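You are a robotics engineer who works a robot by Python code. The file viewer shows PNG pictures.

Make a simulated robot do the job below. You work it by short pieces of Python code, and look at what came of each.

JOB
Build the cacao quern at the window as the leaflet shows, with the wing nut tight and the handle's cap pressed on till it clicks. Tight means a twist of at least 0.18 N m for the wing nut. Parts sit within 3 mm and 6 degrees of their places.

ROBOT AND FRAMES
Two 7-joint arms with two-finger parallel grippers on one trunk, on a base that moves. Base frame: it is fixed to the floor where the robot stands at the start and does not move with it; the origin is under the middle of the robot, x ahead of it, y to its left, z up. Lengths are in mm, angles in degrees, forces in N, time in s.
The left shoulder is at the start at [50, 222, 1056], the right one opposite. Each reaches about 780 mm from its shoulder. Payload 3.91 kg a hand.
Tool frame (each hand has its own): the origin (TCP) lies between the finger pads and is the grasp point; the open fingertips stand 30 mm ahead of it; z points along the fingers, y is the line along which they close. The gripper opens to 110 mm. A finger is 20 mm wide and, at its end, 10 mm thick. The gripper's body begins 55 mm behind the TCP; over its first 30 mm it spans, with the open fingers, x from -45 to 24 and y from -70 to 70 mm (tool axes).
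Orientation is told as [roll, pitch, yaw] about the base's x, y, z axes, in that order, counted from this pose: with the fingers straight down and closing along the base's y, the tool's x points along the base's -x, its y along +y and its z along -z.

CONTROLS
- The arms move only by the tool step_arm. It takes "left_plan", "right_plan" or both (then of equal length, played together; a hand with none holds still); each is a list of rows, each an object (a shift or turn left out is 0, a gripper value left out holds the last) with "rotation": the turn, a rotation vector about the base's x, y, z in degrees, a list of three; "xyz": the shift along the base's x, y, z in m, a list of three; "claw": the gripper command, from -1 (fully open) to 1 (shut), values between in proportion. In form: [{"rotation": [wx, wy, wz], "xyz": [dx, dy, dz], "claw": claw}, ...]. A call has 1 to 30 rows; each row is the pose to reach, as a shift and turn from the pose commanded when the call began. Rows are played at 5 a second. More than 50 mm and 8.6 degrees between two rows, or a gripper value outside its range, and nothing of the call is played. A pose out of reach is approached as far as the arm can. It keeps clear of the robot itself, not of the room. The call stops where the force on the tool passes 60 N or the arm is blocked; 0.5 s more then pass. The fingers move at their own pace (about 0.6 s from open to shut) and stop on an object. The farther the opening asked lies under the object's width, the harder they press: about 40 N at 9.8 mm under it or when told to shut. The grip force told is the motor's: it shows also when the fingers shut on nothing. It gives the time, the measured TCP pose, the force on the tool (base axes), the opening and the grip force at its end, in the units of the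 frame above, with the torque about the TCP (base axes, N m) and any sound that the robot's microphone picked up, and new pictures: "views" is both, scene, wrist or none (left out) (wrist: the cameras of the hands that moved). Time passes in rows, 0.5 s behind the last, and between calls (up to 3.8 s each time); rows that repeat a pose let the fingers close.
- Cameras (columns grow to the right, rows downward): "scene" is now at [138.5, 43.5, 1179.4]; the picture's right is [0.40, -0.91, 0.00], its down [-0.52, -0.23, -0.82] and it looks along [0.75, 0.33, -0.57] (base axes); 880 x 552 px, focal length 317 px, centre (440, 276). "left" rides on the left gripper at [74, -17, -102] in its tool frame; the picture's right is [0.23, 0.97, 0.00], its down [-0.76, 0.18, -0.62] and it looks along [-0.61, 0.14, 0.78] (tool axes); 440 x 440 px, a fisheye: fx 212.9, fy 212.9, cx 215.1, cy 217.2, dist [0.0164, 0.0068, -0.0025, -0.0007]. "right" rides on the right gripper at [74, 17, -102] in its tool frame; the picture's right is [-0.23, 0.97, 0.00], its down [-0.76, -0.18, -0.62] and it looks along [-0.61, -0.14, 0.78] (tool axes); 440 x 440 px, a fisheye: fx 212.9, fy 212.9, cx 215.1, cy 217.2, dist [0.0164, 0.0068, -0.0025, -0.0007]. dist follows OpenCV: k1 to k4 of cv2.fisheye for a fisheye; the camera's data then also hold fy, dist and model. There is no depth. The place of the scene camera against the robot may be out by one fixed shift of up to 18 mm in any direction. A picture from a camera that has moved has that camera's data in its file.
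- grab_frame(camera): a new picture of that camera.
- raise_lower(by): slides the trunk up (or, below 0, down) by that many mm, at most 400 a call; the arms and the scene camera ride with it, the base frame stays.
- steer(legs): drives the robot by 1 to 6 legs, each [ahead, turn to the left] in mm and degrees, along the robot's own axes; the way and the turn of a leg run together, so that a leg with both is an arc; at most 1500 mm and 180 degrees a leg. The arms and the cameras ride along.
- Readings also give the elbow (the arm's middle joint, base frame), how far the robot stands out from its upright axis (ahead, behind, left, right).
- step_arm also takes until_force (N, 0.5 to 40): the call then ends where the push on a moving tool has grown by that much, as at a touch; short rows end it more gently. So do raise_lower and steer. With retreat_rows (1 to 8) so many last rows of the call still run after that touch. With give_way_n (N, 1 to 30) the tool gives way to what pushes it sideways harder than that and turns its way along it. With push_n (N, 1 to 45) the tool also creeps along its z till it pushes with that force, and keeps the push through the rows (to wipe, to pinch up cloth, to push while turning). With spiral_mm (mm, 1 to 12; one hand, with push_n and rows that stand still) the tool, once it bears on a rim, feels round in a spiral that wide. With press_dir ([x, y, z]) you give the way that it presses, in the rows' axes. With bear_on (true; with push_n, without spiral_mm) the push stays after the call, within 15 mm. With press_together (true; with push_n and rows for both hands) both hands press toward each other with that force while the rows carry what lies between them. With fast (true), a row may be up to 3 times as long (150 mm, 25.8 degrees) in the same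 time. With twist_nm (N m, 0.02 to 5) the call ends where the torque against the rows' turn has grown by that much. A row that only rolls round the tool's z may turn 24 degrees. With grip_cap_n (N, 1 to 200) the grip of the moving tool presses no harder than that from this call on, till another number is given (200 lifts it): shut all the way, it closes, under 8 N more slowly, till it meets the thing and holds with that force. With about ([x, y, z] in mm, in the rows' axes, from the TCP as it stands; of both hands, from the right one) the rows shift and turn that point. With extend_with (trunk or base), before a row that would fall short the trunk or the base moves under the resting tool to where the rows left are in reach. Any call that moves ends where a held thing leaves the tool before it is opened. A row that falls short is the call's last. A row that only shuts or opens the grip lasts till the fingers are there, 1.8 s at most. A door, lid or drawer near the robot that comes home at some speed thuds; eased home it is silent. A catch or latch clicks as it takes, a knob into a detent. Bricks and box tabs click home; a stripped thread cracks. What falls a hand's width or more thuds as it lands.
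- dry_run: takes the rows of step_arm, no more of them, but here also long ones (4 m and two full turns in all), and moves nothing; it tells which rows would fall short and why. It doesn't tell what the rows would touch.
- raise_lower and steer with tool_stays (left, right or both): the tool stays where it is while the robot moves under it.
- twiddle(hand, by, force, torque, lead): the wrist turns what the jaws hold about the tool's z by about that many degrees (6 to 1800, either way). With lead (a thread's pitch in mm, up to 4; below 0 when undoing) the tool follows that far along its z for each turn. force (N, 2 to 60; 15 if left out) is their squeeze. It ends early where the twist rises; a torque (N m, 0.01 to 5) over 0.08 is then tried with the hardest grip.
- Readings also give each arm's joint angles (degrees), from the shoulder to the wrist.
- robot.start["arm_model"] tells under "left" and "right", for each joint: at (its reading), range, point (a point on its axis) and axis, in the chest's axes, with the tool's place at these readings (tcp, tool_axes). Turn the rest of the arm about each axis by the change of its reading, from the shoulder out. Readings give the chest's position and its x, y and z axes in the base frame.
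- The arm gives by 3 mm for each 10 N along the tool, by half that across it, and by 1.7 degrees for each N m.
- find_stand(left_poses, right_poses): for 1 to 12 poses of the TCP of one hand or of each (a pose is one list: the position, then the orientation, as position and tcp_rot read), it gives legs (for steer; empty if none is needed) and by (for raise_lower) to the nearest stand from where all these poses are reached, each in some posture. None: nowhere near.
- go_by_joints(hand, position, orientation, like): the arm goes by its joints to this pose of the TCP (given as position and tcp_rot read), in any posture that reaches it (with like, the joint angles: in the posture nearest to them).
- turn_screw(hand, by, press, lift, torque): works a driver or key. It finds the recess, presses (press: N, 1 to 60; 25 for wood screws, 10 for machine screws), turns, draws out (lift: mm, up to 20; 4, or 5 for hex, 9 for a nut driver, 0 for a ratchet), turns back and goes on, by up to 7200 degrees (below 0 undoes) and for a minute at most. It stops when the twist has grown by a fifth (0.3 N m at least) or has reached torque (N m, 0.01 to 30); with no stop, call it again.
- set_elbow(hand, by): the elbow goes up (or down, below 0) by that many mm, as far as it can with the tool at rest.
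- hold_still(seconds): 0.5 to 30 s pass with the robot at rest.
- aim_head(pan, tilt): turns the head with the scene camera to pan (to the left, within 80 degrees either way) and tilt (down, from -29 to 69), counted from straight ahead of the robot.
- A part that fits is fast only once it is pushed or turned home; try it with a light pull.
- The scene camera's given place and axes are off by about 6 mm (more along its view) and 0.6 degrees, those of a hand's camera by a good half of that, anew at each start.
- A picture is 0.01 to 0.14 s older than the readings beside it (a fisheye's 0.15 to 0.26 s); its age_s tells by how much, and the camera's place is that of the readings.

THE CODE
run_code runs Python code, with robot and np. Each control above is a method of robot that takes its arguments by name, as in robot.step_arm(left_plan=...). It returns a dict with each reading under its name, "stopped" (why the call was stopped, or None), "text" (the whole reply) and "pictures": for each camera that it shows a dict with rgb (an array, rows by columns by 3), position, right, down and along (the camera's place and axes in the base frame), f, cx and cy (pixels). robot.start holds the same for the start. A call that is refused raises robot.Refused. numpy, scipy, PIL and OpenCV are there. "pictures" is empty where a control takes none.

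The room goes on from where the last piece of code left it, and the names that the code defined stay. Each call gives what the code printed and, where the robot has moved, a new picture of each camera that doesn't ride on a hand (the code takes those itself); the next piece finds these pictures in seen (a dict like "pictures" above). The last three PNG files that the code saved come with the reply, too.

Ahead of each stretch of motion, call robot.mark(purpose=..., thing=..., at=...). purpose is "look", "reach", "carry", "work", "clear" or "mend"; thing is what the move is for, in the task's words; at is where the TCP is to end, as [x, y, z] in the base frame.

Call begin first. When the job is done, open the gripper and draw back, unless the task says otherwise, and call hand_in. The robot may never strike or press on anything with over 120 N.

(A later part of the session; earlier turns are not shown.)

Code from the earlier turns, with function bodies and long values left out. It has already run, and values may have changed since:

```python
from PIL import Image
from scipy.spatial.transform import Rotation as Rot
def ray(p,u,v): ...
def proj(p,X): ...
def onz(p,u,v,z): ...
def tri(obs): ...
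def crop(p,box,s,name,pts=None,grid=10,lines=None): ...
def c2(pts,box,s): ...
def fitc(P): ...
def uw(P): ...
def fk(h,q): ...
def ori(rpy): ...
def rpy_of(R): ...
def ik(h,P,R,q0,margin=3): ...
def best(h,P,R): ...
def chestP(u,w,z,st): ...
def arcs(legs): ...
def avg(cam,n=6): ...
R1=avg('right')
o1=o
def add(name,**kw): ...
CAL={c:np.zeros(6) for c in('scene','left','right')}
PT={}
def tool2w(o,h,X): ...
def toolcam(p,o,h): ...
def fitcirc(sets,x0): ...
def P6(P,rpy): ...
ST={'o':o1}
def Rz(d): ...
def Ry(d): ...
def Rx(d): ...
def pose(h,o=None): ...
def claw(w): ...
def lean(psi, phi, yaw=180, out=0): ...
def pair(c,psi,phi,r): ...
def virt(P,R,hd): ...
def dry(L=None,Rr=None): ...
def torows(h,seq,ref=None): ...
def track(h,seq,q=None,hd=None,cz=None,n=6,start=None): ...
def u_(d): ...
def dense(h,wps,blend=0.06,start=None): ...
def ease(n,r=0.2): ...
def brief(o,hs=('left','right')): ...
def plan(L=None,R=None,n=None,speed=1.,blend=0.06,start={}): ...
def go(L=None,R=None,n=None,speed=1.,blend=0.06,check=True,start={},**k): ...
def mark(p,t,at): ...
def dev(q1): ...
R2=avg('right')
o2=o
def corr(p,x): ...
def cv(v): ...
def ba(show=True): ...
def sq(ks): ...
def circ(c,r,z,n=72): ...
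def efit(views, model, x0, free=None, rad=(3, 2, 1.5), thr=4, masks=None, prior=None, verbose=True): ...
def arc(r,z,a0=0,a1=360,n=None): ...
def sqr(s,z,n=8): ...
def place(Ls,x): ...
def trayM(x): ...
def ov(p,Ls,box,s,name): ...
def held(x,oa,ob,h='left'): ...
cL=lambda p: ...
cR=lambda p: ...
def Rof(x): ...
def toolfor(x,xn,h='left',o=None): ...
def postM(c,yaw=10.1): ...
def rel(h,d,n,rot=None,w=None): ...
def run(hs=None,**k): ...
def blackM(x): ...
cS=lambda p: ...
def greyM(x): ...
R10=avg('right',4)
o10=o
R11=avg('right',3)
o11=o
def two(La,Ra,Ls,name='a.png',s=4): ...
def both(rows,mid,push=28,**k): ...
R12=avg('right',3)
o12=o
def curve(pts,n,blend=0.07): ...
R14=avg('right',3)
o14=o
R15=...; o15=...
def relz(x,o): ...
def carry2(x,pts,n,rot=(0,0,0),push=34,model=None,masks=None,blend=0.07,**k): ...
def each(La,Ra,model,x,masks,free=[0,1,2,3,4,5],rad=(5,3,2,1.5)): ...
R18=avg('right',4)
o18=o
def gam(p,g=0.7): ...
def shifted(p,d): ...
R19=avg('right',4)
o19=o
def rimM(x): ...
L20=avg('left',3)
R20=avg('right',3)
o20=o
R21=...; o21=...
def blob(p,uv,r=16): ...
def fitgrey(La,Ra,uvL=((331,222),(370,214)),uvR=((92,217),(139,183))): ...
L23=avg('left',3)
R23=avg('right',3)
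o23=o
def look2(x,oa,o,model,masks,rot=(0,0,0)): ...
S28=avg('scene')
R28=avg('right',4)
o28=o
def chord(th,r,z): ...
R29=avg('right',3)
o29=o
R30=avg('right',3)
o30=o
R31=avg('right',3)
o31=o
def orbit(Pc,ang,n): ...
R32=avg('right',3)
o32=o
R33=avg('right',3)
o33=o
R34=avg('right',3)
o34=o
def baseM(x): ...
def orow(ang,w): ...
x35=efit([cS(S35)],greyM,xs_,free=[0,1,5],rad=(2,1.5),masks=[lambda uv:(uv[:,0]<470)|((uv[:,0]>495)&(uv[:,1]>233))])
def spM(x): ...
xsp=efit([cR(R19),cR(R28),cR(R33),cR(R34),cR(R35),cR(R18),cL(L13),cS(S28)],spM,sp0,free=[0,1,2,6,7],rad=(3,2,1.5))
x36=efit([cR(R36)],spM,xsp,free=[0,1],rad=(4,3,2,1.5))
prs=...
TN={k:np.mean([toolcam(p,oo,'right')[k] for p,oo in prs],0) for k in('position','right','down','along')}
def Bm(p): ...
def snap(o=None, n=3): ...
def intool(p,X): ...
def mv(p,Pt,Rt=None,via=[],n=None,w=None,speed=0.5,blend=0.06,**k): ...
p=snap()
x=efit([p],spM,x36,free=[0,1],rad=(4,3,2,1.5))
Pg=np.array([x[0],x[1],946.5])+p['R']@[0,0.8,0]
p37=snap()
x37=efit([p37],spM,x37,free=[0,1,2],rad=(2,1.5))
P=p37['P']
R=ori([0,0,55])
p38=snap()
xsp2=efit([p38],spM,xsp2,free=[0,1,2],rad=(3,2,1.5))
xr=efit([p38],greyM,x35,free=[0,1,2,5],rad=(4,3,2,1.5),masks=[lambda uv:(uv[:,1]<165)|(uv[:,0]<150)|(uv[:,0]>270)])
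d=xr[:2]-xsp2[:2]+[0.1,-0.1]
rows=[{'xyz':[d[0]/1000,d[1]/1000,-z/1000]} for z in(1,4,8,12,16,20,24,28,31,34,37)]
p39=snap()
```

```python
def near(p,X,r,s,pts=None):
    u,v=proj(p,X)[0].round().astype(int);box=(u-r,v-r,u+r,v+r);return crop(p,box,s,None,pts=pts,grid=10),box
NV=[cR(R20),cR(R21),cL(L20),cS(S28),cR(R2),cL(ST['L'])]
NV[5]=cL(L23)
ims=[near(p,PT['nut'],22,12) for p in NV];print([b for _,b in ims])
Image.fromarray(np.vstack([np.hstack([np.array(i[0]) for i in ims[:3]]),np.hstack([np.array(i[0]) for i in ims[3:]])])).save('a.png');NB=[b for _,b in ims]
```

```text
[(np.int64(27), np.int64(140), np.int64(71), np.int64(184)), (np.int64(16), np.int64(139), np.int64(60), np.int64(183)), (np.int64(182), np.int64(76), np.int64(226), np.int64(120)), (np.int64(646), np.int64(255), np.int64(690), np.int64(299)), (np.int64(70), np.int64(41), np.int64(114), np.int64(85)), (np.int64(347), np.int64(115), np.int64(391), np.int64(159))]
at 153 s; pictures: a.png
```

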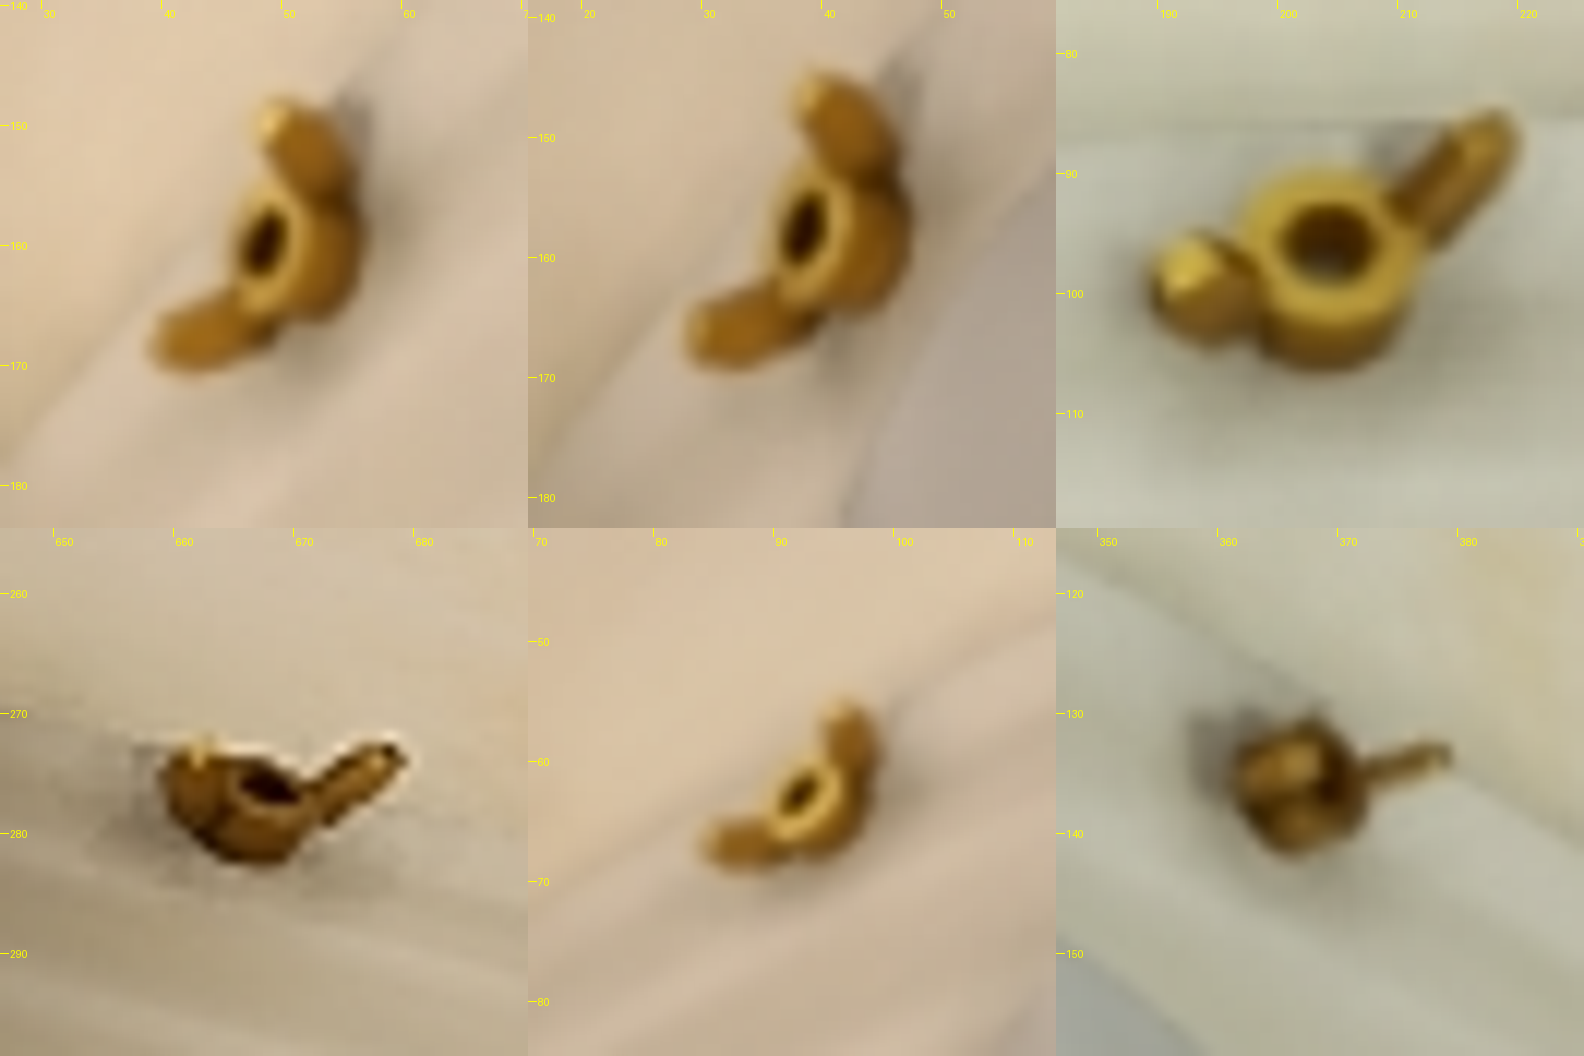

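```python
def T(pts): return tri([(NV[i],*c2([pt],NB[i][:2],12)[0]) for i,pt in pts.items()])
H,r1=T({0:(264,242),1:(275,230),2:(272,243),3:(270,257),4:(269,267)})
WA,r2=T({0:(275,110),1:(283,85),2:(434,130),3:(390,228),4:(315,180),5:(382,226)})
WB,r3=T({0:(158,347),1:(165,335),2:(125,265),3:(195,222),4:(180,317)})
print(H,WA,WB,np.abs(r1).max(),np.abs(r2).max(),np.abs(r3).max());d=WA-WB;print(np.linalg.norm(d),np.degrees(np.arctan2(d[1],d[0])))
wa=np.degrees(np.arctan2(d[1],d[0]))
for yaw in(wa,wa+90,wa-90):
    print(yaw);track('right',[(np.array([820,380,1080.]),ori([0,0,(yaw+50)/2])),(np.array([H[0],H[1],990]),ori([0,0,yaw])),(np.array([H[0],H[1],946]),ori([0,0,yaw]))],n=3)
```

```text
[913.1 193.9 919.6] [921.8 181.  927.2] [904.8 206.4 926.9] 0.9 1.0 1.3
30.565503431155854 -56.20594750740258
-56.20594750740258
right [ 820.  380. 1080.] [  97.   71.  -93.   82.  -88.   93. -105.] 0.0 elbow [ 709.  114. 1252.]
right [913. 194. 990.] [  88.   89. -100.   69.  -86.   79.  -83.] 0.0 elbow [ 685.   25. 1236.]
right [913. 194. 946.] [  83.   86. -104.   66.  -81.   70.  -84.] 0.0 elbow [ 690.   37. 1230.]
33.79405249259742
right [ 820.  380. 1080.] [  96.   71.  -93.   82.  -88.   94. -150.] 0.0 elbow [ 709.  114. 1252.]
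right [913. 194. 990.] [   8.   88.  -17.   70.  -90.   81. -171.] 3.7 elbow [ 683.   22. 1225.]
right [913. 194. 946.] [  20.   85.  -34.   68.  -90.   75. -171.] 5.4 elbow [ 685.   29. 1211.]
-146.20594750740258
right [ 820.  380. 1080.] [ 97.  71. -93.  82. -88.  93. -60.] 0.0 elbow [ 709.  114. 1252.]
right [913. 194. 990.] [  88.   89. -100.   69.  -86.   79.    7.] 0.0 elbow [ 685.   25. 1236.]
right [913. 194. 946.] [  83.   86. -104.   66.  -81.   70.    6.] 0.0 elbow [ 690.   37. 1230.]
at 153 s; pictures: none, as the robot has not moved
```

```python
mark('clear','spacer',pose('right')[0]+[0,0,40])
o=run(right_plan=[{'claw':claw(40)},{'claw':claw(40),'xyz':[0,-0.001,0.004]},{'xyz':[0,-0.001,0.026]}]);ST['w_right']=40
p40=snap()
Rn=ori([0,0,wa]);Pn=np.array([H[0],H[1],975.])
mark('reach','wing nut',[H[0],H[1],945])
P,R=pose('right')
o=go(R=[(P+[12,-18,18],ori([0,0,45]),36),(np.array([840,330,1075.]),ori([0,0,-10]),30),(Pn+[-5,8,35],Rn,28),(Pn,Rn,28)],speed=0.8,blend=0.05)
p41=snap()
xr=efit([p40],greyM,xr,free=[0,1,2,5],rad=(4,3,2,1.5),masks=[lambda uv:(uv[:,1]<150)|(uv[:,0]<150)|(uv[:,0]>275)])
xs40=efit([p40],spM,np.r_[xr[:2],1020,xsp2[3:]],free=[0,1,2],rad=(4,3,2,1.5));print('spacer top over runner',xs40[:3]-xr[:3])
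ov(p40,spM(xs40),(150,120,290,240),6,'b.png')
crop(p41,(160,120,270,230),9,'a.png',pts=proj(p41,[H,WA,WB]))
```

```text
t 155.2 stopped None base [192.7, 214.3, 60.9] chest z 1240.1
  right [728.7, 512.2, 1068.7] [-0.1, -0.2, 50.2] F [0.1, 0.1, 0.1] T [0.0, -0.03, -0.02] w 40.0 g 0.1 q [  94.   49.  -93.   77.  -88.   91. -142.]
  >> right joints allow a turn about the tool's z of: [310.0, -30.0]
t 160.1 stopped None base [192.7, 214.3, 60.9] chest z 1240.1
  right [913.1, 193.2, 974.3] [0.0, -0.1, -56.3] F [-0.2, -0.2, 0.7] T [0.01, -0.02, 0.01] w 29.1 g 0.0 q [ 81.  88. -96.  68. -85.  76. -83.]
  >> right joints allow a turn about the tool's z of: [250.0, -80.0]
fit [ 730.16  512.34 1007.37    0.      0.     99.14   64.37    6.38   10.32   42.84    7.62   46.91] n [61] mad 0.18
fit [ 728.92  511.92 1023.83    0.      0.      0.     13.82    6.12] n [36] mad 0.05
spacer top over runner [-1.24080672 -0.42562942 16.45321523]
at 160 s; pictures: scene, b.png, a.png
```

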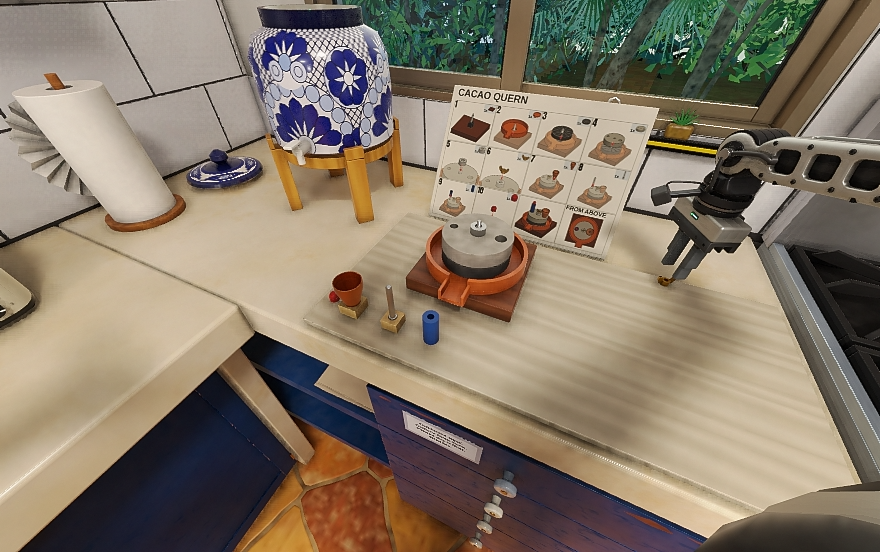

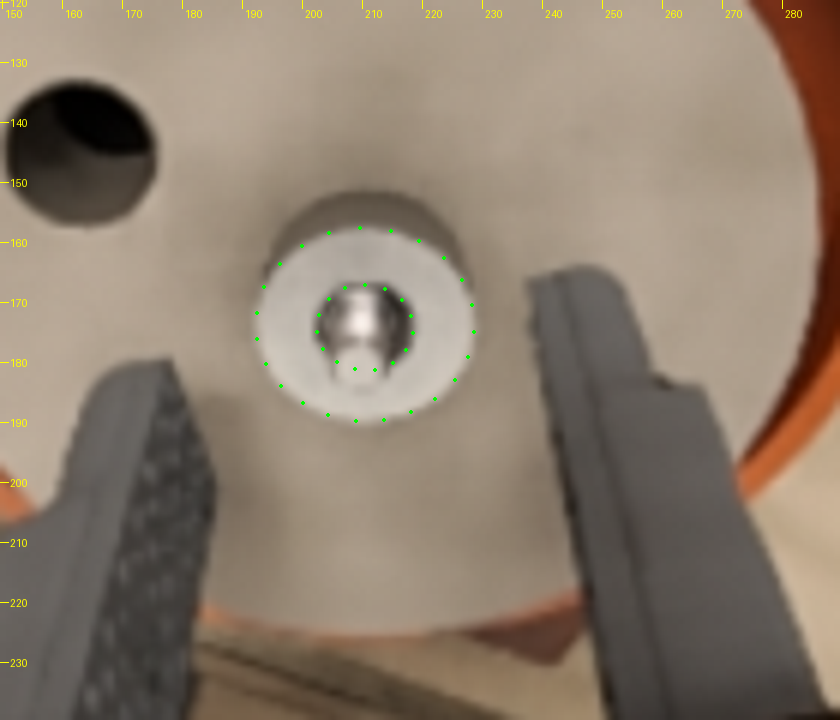

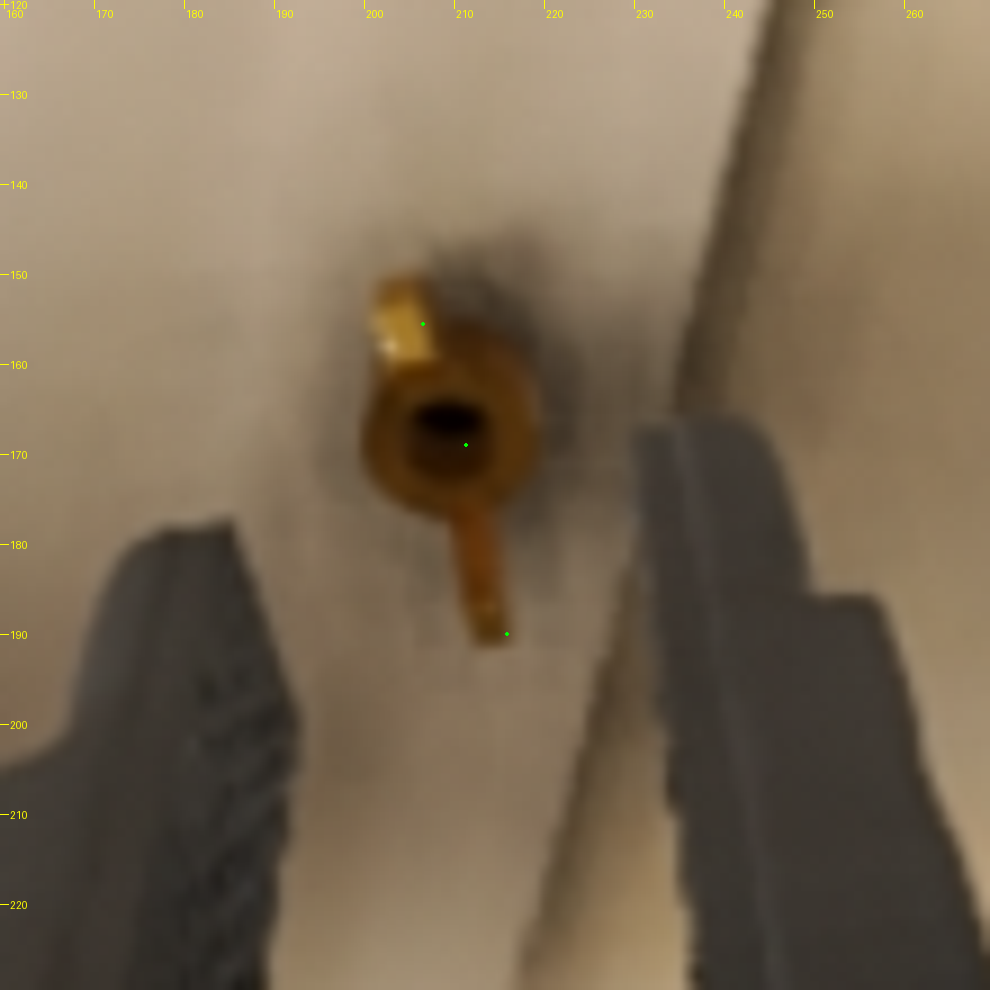

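```python
H2=onz(p41,*c2([(450,441)],(160,120),9)[0],919.5);print(H2,intool(p41,H2))
d=np.array([H2[0],H2[1],944.0])-p41['P']
rows=[{'xyz':[d[0]/1000*min(1,i/2),d[1]/1000*min(1,i/2),d[2]/1000*i/7]} for i in range(1,8)]
o=run(right_plan=rows,until_force=4)
o=run(right_plan=[{'claw':claw(18)},{'claw':claw(6)},{'claw':claw(6)}]);ST['w_right']=6
p42=snap();crop(p42,(170,140,260,240),10,'a.png',pts=proj(p42,[H2]))
```

```text
[911.64047725 193.69494759 919.5       ] [ 1.34 -1.21 55.32]
t 162.0 stopped None base [192.7, 214.3, 60.9] chest z 1240.1
  right [910.8, 194.3, 945.3] [-0.1, -0.1, -56.3] F [-0.7, -0.9, -0.5] T [-0.02, 0.04, 0.04] w 29.1 g 0.1 q [ 77.  86. -98.  66. -82.  70. -84.]
  >> right joints allow a turn about the tool's z of: [250.0, -80.0]
t 163.2 stopped None base [192.7, 214.3, 60.9] chest z 1240.1
  right [910.8, 194.0, 945.4] [-0.1, -0.1, -56.3] F [0.2, 0.9, -0.1] T [0.0, -0.03, 0.03] w 14.8 g 32.9 q [ 77.  86. -98.  66. -82.  70. -84.]
  >> right joints allow a turn about the tool's z of: [250.0, -80.0]
at 163 s; pictures: scene, a.png
```

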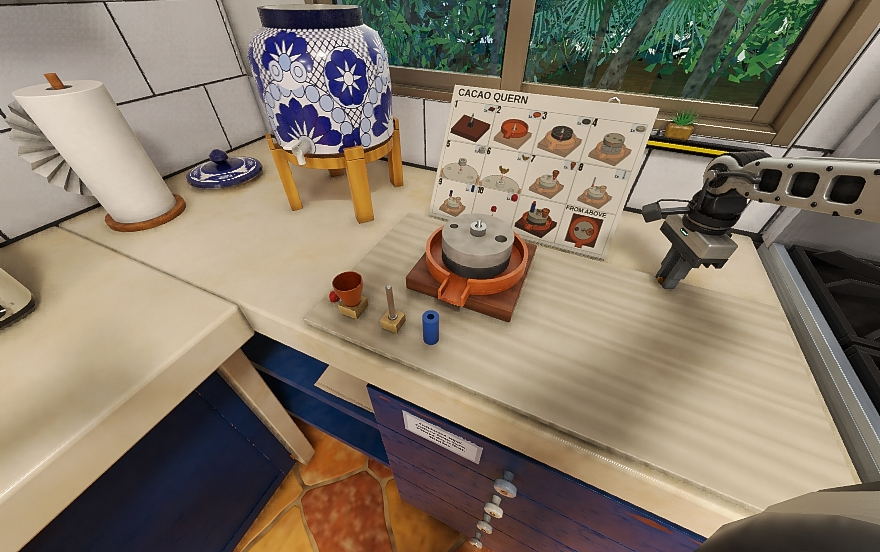

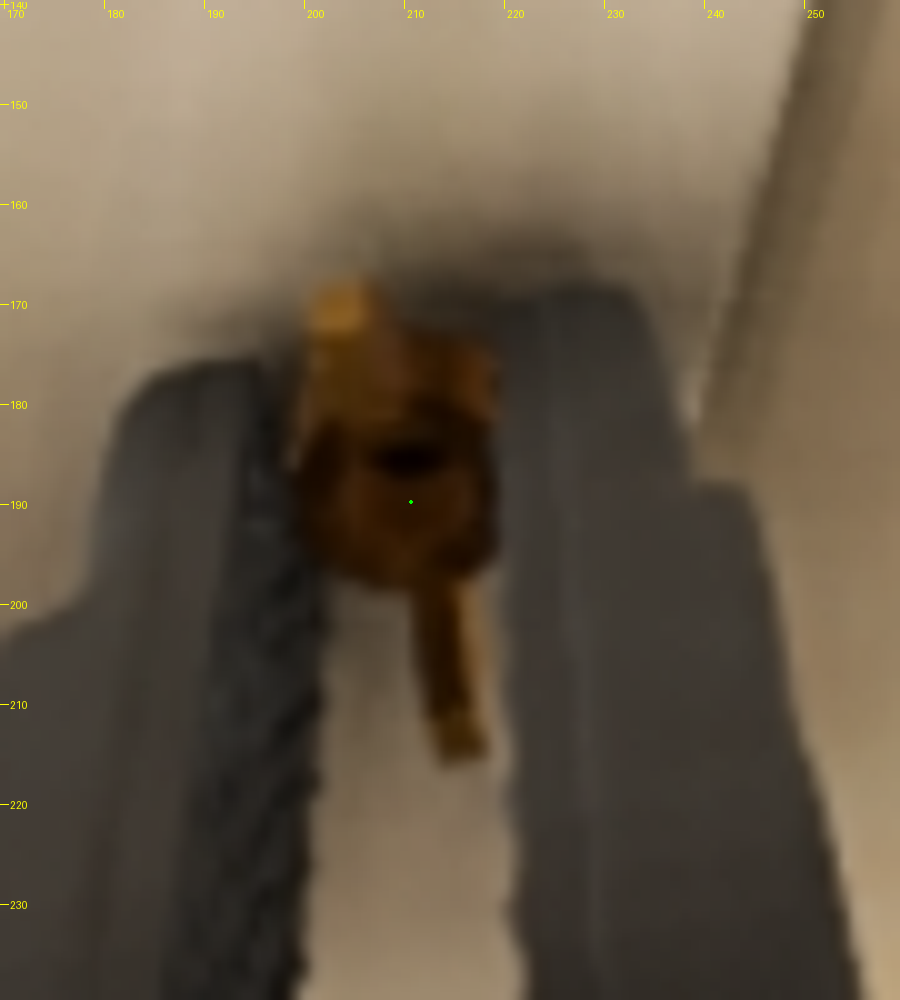

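```python
mark('carry','wing nut',[729.5,512,1062])
P=p42['P']
o=mv(p42,[729.3,512,1072],ori([0,0,62]),via=[(P+[-3,4,45],ori([0,0,-52])),(np.array([835,335,1075.]),ori([0,0,0])),(np.array([738,497,1086.]),ori([0,0,56]))],speed=0.8,blend=0.05)
p43=snap(n=5)
xr=efit([p43],greyM,xr,free=[0,1,2,5],rad=(4,3,2,1.5),masks=[lambda uv:(uv[:,1]<150)|(uv[:,0]<170)|(uv[:,0]>250)])
xs43=efit([p43],spM,np.r_[xr[:2],xr[2]+14.7,xsp2[3:]],free=[0,1],rad=(3,2,1.5),masks=[lambda uv:(uv[:,1]<166)&(np.hypot(uv[:,0]-210,uv[:,1]-171)>10)])
print(intool(p43,xr),intool(p43,xs43),p43['P'])
ov(gam(p43),[spM(xs43)[0]],(170,135,260,235),10,'a.png')
```

```text
t 168.2 stopped None base [192.7, 214.3, 60.9] chest z 1238.9
  right [727.4, 509.8, 1070.4] [0.1, 0.2, 61.9] F [-0.4, 0.4, -0.7] T [-0.01, -0.02, 0.0] w 14.8 g 33.0 q [  94.   49.  -93.   77.  -87.   91. -154.]
  >> right joints allow a turn about the tool's z of: [320.0, -10.0]
fit [ 729.02  513.53 1005.82    0.      0.     99.63   64.37    6.38   10.32   42.84    7.62   46.91] n [91] mad 0.24
fit [ 727.96  513.93 1020.52    0.      0.      0.     13.82    6.12] n [6] mad 0.06
[-3.09 -0.16 65.37] [-2.89  0.98 50.67] [ 727.58772089  511.08336129 1071.20060198]
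at 168 s; pictures: scene, a.png
```

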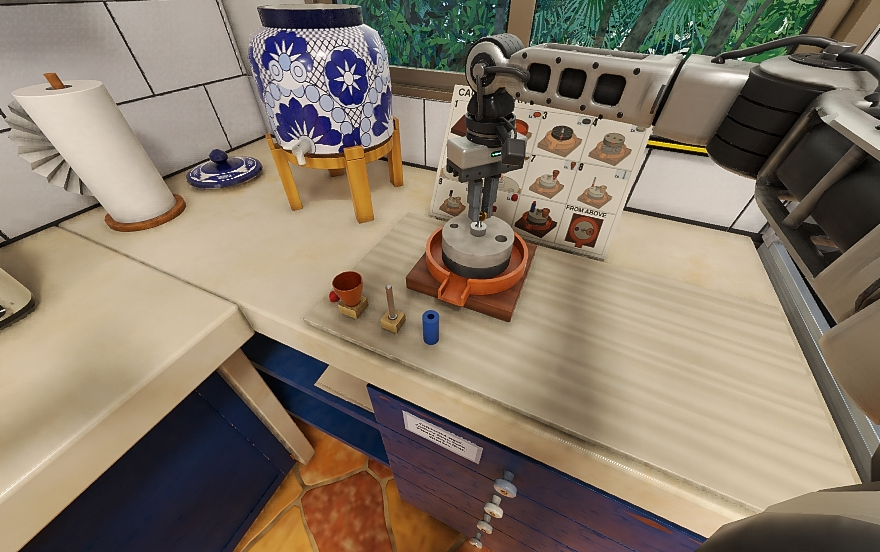

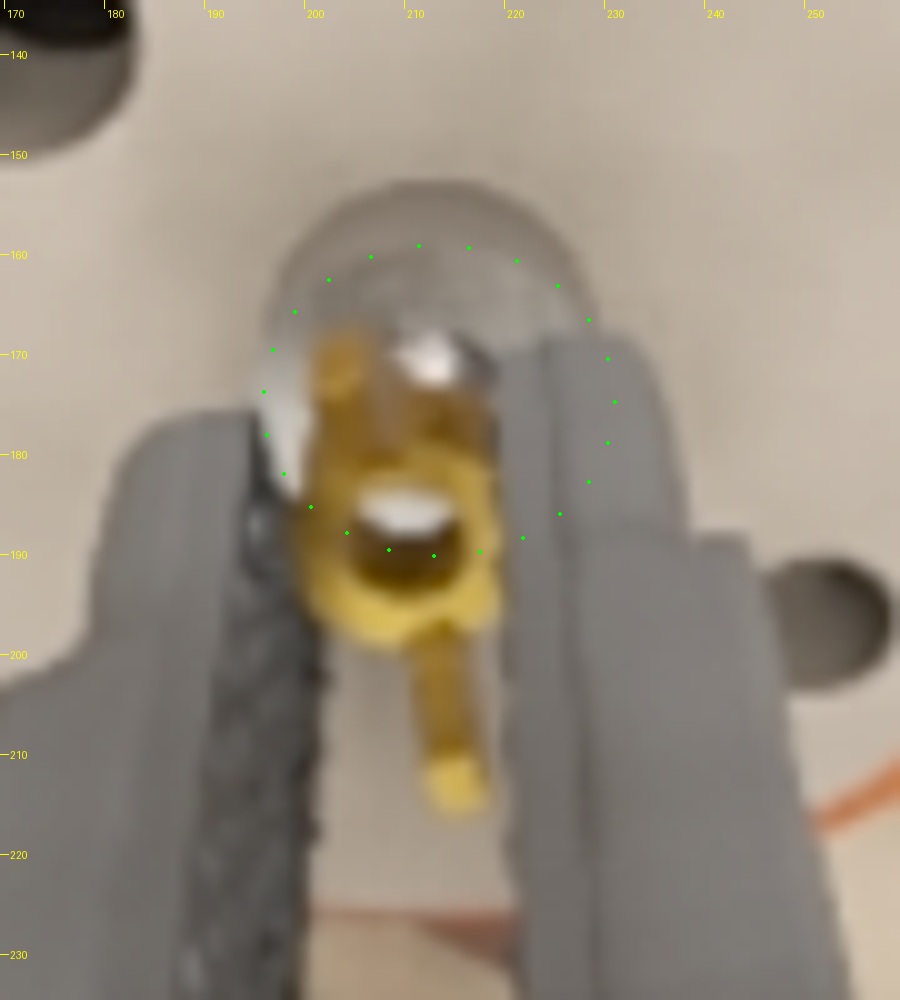

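```python
def tool_at(p,u,v,z):
    d=p['R'].T@ray(p,u,v);c=p['R'].T@(p['position']-p['P']);return c+d*(z-c[2])/d[2]
N=tool_at(p43,210.3,188.8,24.6);print(N)
Nw=p43['P']+p43['R']@[N[0],N[1],32.6];postw=np.array([xr[0],xr[1]])+(p43['R']@[0,0.4,0])[:2];d=postw-Nw[:2];print(d)
mark('work','wing nut',[729.3,512.5,1054])
rows=[{'xyz':[d[0]/1000,d[1]/1000,-z/1000]} for z in(1,2,4,6,7.5,9,10.5,12,13.5,15)]
o=run(right_plan=rows,until_force=3)
p44=snap(n=5);print(p44['P'])
x=efit([p44],greyM,xr,free=[0,1,2,5],rad=(4,3,2,1.5),masks=[lambda uv:(uv[:,1]<150)|(uv[:,0]<170)|(uv[:,0]>250)]);print(intool(p44,x))
crop(gam(p44),(170,135,260,235),10,'a.png')
```

```text
[ 0.72037928 -0.3184736  24.6       ]
[1.21833334 3.52466982]
t 170.1 stopped stopped in row 7 (right hand): the force on the tool changed by as much as was asked; the commanded pose now lies on the row's line, as far along as the tool got base [192.7, 214.3, 60.9] chest z 1238.9
  right [730.9, 514.5, 1065.6] [0.1, 0.2, 61.8] F [0.1, -0.7, 0.0] T [-0.01, 0.0, -0.01] w 14.8 g 33.1 q [  94.   49.  -93.   76.  -87.   91. -154.]
  >> right joints allow a turn about the tool's z of: [320.0, -10.0]
  >> stopped in row 7 (right hand): the force on the tool changed by as much as was asked; the commanded pose now lies on the row's line, as far along as the tool got
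[ 730.38986812  514.98104704 1065.79903038]
fit [ 730.23  511.96 1007.19    0.      0.     99.11   64.37    6.38   10.32   42.84    7.62   46.91] n [96] mad 0.24
[ 2.55 -1.32 58.61]
at 170 s; pictures: scene, a.png
```

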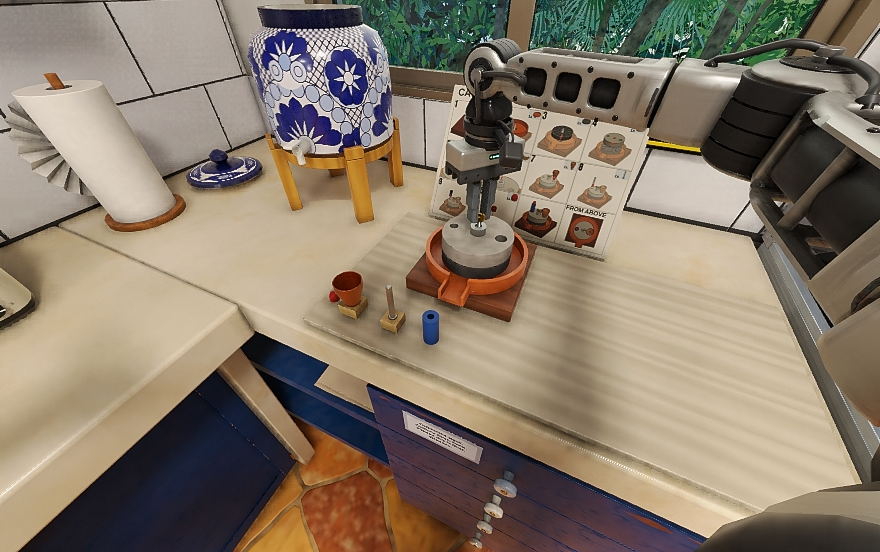

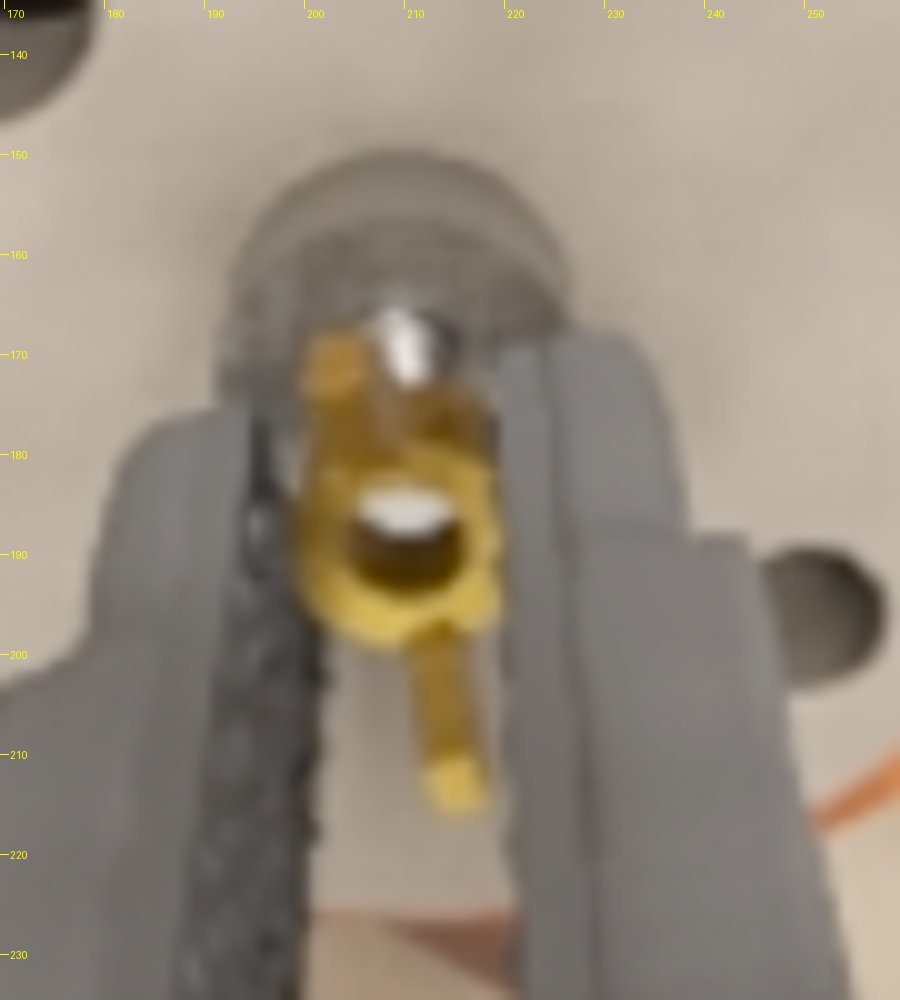

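```python
mr=[lambda uv:(uv[:,1]<150)|(uv[:,0]<170)|(uv[:,0]>250)]
d=p44['R']@[1.7,-0.6,0]
rows=[{'xyz':[d[0]/1000,d[1]/1000,z/1000]} for z in(0.8,0.8,0,-1,-2,-3,-4,-5,-6)]
o=run(right_plan=rows,until_force=3)
p45=snap(n=5);print(p45['P'])
x=efit([p45],greyM,xr,free=[0,1,2,5],rad=(4,3,2,1.5),masks=mr);print(intool(p45,x))
crop(gam(p45),(170,135,260,235),10,'a.png')
```

```text
t 172.2 stopped None base [192.8, 214.3, 60.9] chest z 1238.9
  right [730.4, 511.7, 1060.0] [-0.1, 0.3, 61.7] F [1.0, -2.0, 1.2] T [-0.09, -0.04, -0.01] w 14.8 g 33.8 q [  93.   49.  -93.   76.  -88.   90. -154.]
  >> right joints allow a turn about the tool's z of: [320.0, -10.0]
[ 730.18667193  512.91644592 1059.8613229 ]
fit [ 730.34  511.51 1006.01    0.      0.     99.02   64.37    6.38   10.32   42.84    7.62   46.91] n [94] mad 0.24
[ 0.92 -0.75 53.86]
at 172 s; pictures: scene, a.png
```

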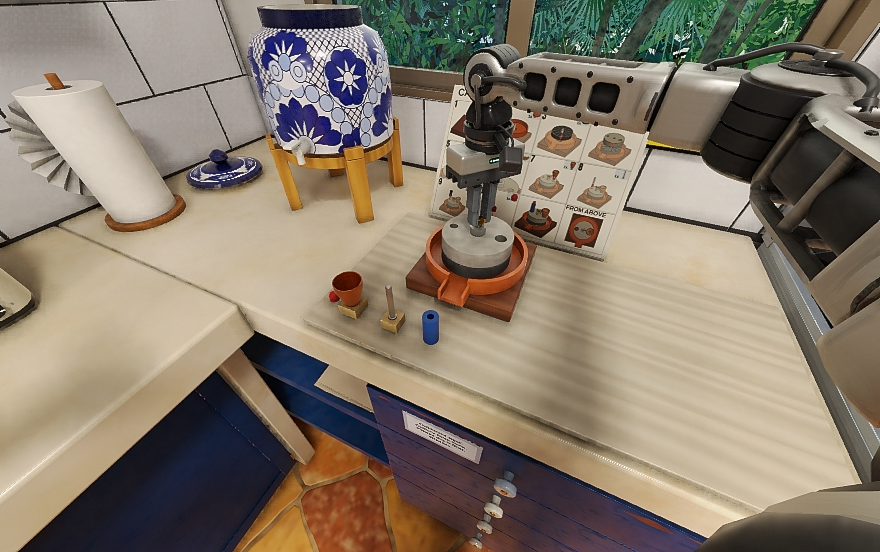

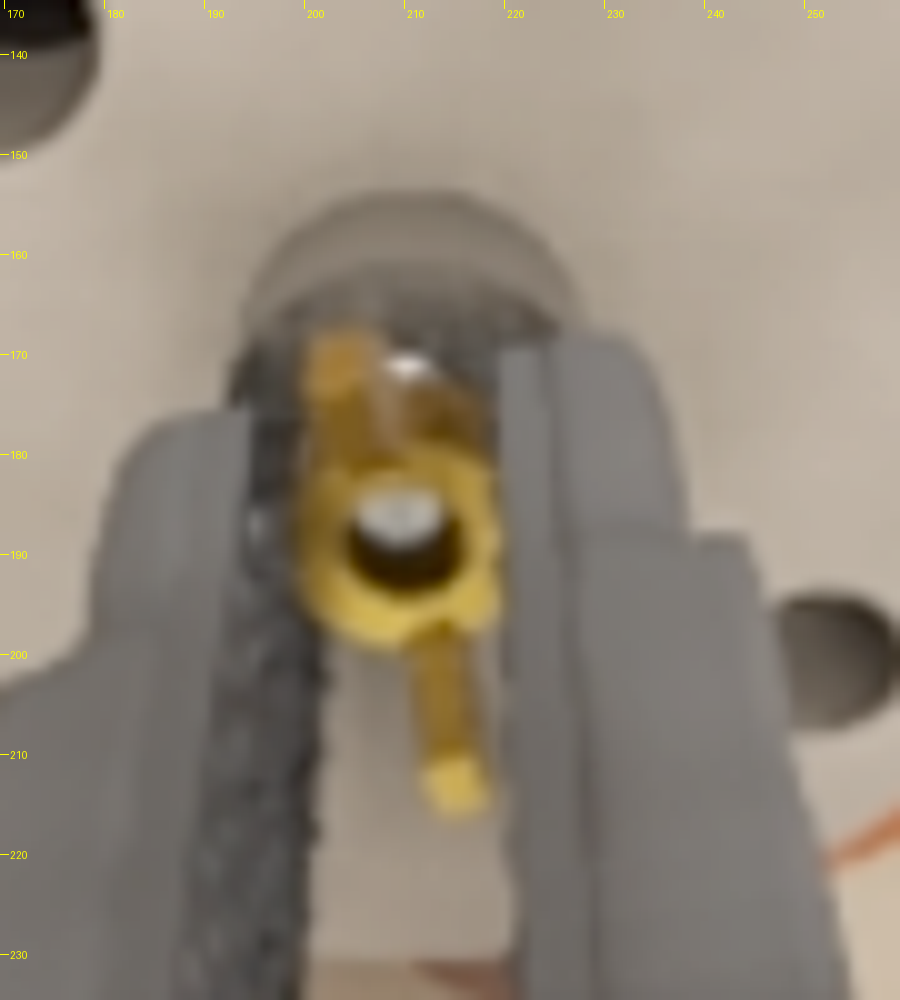

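```python
def twist(ang,step=16,push=4,tw=0.22,about=None):
    n=int(np.ceil(abs(ang)/step));rows=[{'rotation':[0,0,ang*(i+1)/n]} for i in range(n)]
    k=dict(right_plan=rows,push_n=push,twist_nm=tw)
    if about is not None:
        try: return run(**k,about=[float(a_) for a_ in about])
        except robot.Refused as e: print('refused',e)
    return run(**k)
o=twist(-310,about=p45['R']@[0.7,-0.3,0])
p46=snap(n=4);print(p46['P'])
x=efit([p46],greyM,xr,free=[0,1,2,5],rad=(4,3,2,1.5),masks=mr);print(intool(p46,x))
crop(gam(p46),(170,135,260,235),10,'a.png')
```

```text
t 176.7 stopped None base [192.7, 214.3, 60.9] chest z 1238.6
  right [730.5, 511.8, 1057.8] [0.0, 0.4, 112.0] F [1.7, -2.4, 3.8] T [-0.05, 0.0, 0.03] w 14.8 g 33.6 q [ 89.  49. -87.  76. -91.  92. 156.]
  >> right joints allow a turn about the tool's z of: [10.0, -320.0]
[ 729.11030194  512.27262067 1057.4829537 ]
fit [ 730.33  511.6  1007.26    0.      0.     95.94   64.37    6.38   10.32   42.84    7.62   46.91] n [87] mad 0.25
[ 0.75 -0.88 50.22]
at 177 s; pictures: scene, a.png
```

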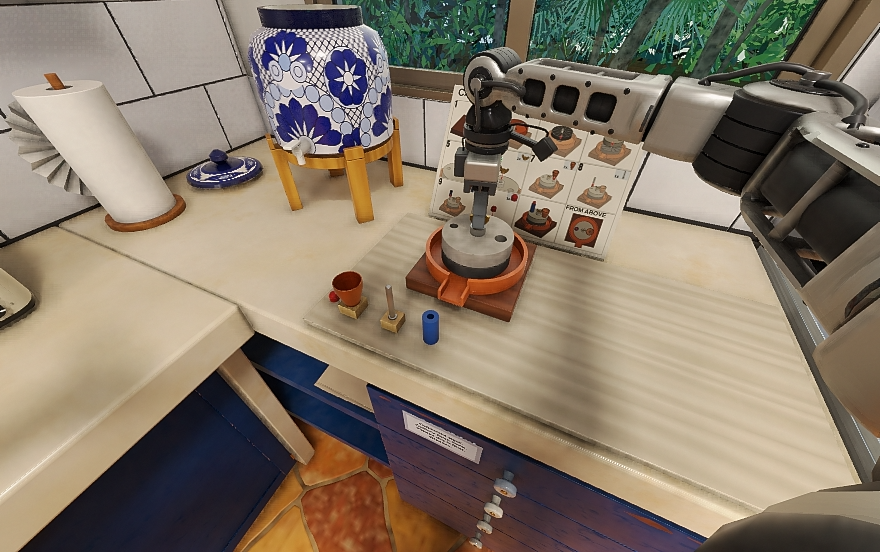

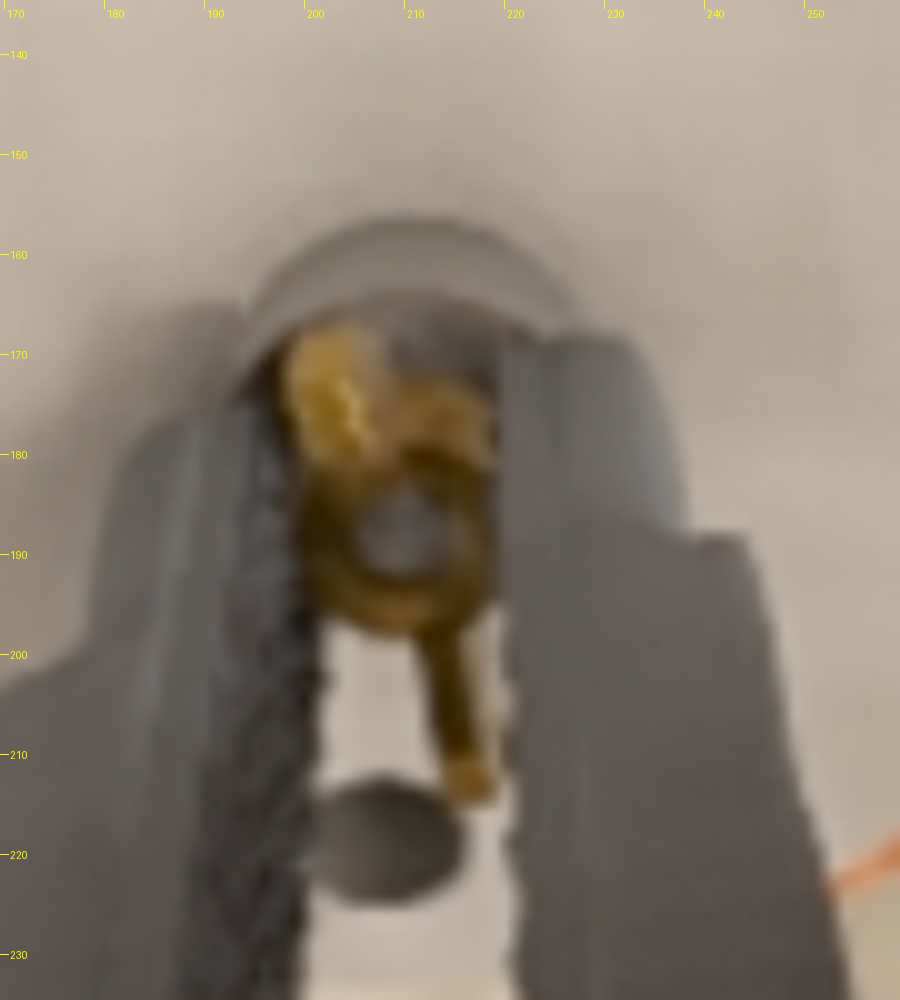

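```python
def back(ang=180,dz=0):
    n=8;rows=[{'claw':claw(44)}]+[{'rotation':[0,0,ang*(i+1)/n]} for i in range(n)]+[{'rotation':[0,0,ang]},{'rotation':[0,0,ang],'claw':claw(5)},{'rotation':[0,0,ang],'claw':claw(5)}]
    return run(right_plan=rows)
def chk(name='a.png'):
    p=snap(n=3);x=efit([p],greyM,xr,free=[0,1,2,5],rad=(4,3,2,1.5),masks=mr,verbose=False);print(p['P'].round(1),'runner in tool',intool(p,x),'yaw',x[5].round(1))
    return p,crop(gam(p),(170,135,260,235),7,name)
o=back();p47,i1=chk(None)
o=twist(-180,step=20);p48,i2=chk(None)
Image.fromarray(np.hstack([np.array(i1),np.array(i2)])).save('a.png')
```

```text
t 180.3 stopped None base [192.8, 214.3, 60.9] chest z 1242.9
  right [728.5, 512.6, 1054.7] [0.3, 0.2, -67.9] F [2.0, 1.4, 1.3] T [0.01, -0.07, 0.02] w 14.7 g 36.8 q [ 88.  49. -86.  77. -92.  92. -24.]
  >> right joints allow a turn about the tool's z of: [190.0, -140.0]
[ 728.9  512.9 1054.7] runner in tool [-0.44  0.38 48.51] yaw 99.2
t 182.6 stopped None base [192.7, 214.3, 60.9] chest z 1242.7
  right [731.3, 511.4, 1054.7] [-0.2, 0.5, 112.3] F [4.2, -4.0, 4.0] T [-0.12, -0.15, 0.07] w 14.7 g 37.1 q [ 84.  49. -80.  77. -96.  95. 156.]
  >> right joints allow a turn about the tool's z of: [10.0, -320.0]
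[ 730.5  511.6 1054.9] runner in tool [-0.92 -0.82 47.43] yaw 94.5
at 183 s; pictures: scene, a.png
```

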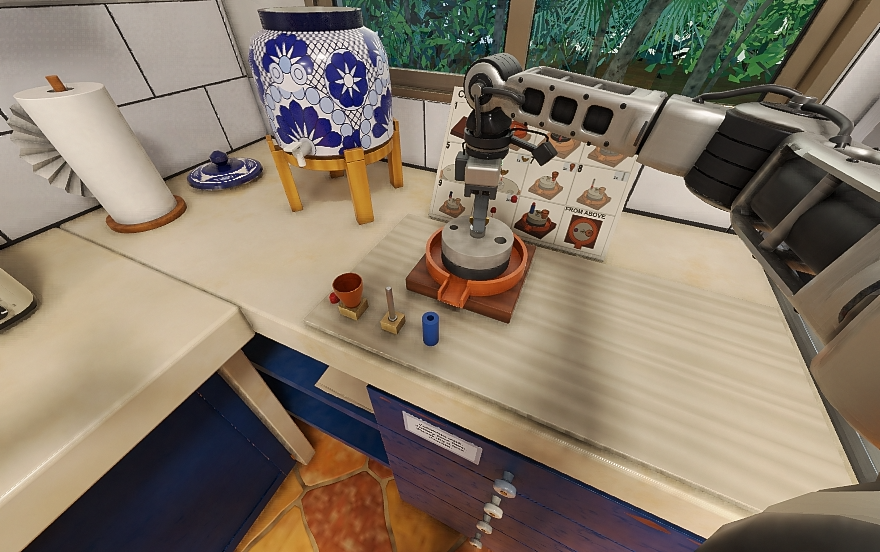

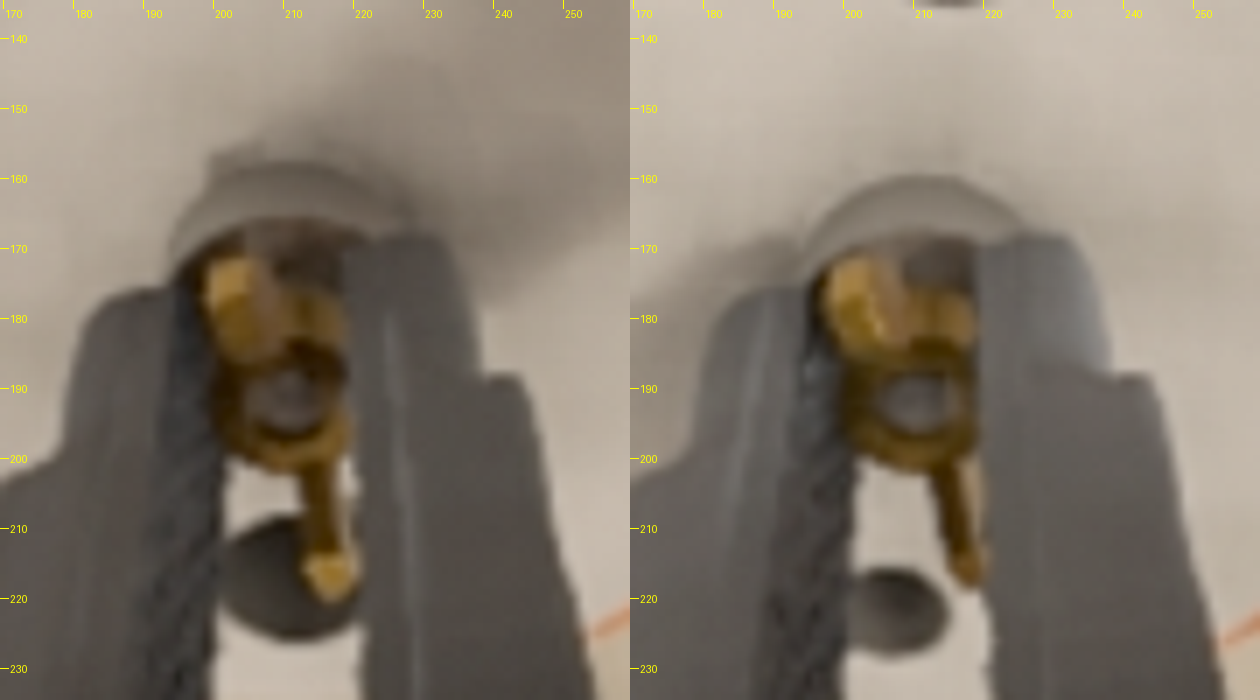

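```python
import inspect
mark('work','wing nut',[730.5,511.8,1054])
o=back()
p,im=chk('a.png')
o=twist(-180,step=20)
p2,im2=chk('b.png')
```

```text
t 186.2 stopped None base [192.8, 214.3, 60.9] chest z 1240.6
  right [728.6, 514.4, 1054.6] [0.5, 0.2, -68.2] F [2.6, 1.3, -0.5] T [0.08, -0.01, 0.02] w 14.6 g 37.7 q [ 86.  49. -83.  77. -94.  93. -23.]
  >> right joints allow a turn about the tool's z of: [190.0, -140.0]
[ 728.4  514.5 1054.7] runner in tool [-1.01  0.31 48.1 ] yaw 99.0
t 188.5 stopped None base [192.8, 214.3, 60.9] chest z 1240.5
  right [730.6, 511.7, 1054.2] [-0.2, 0.4, 112.2] F [3.9, -2.5, 5.1] T [-0.18, -0.11, 0.02] w 13.8 g 34.3 q [ 82.  49. -77.  77. -97.  96. 156.]
  >> right joints allow a turn about the tool's z of: [10.0, -320.0]
[ 729.8  511.9 1053.8] runner in tool [-0.22 -0.94 47.24] yaw 96.2
at 188 s; pictures: scene, a.png, b.png
```

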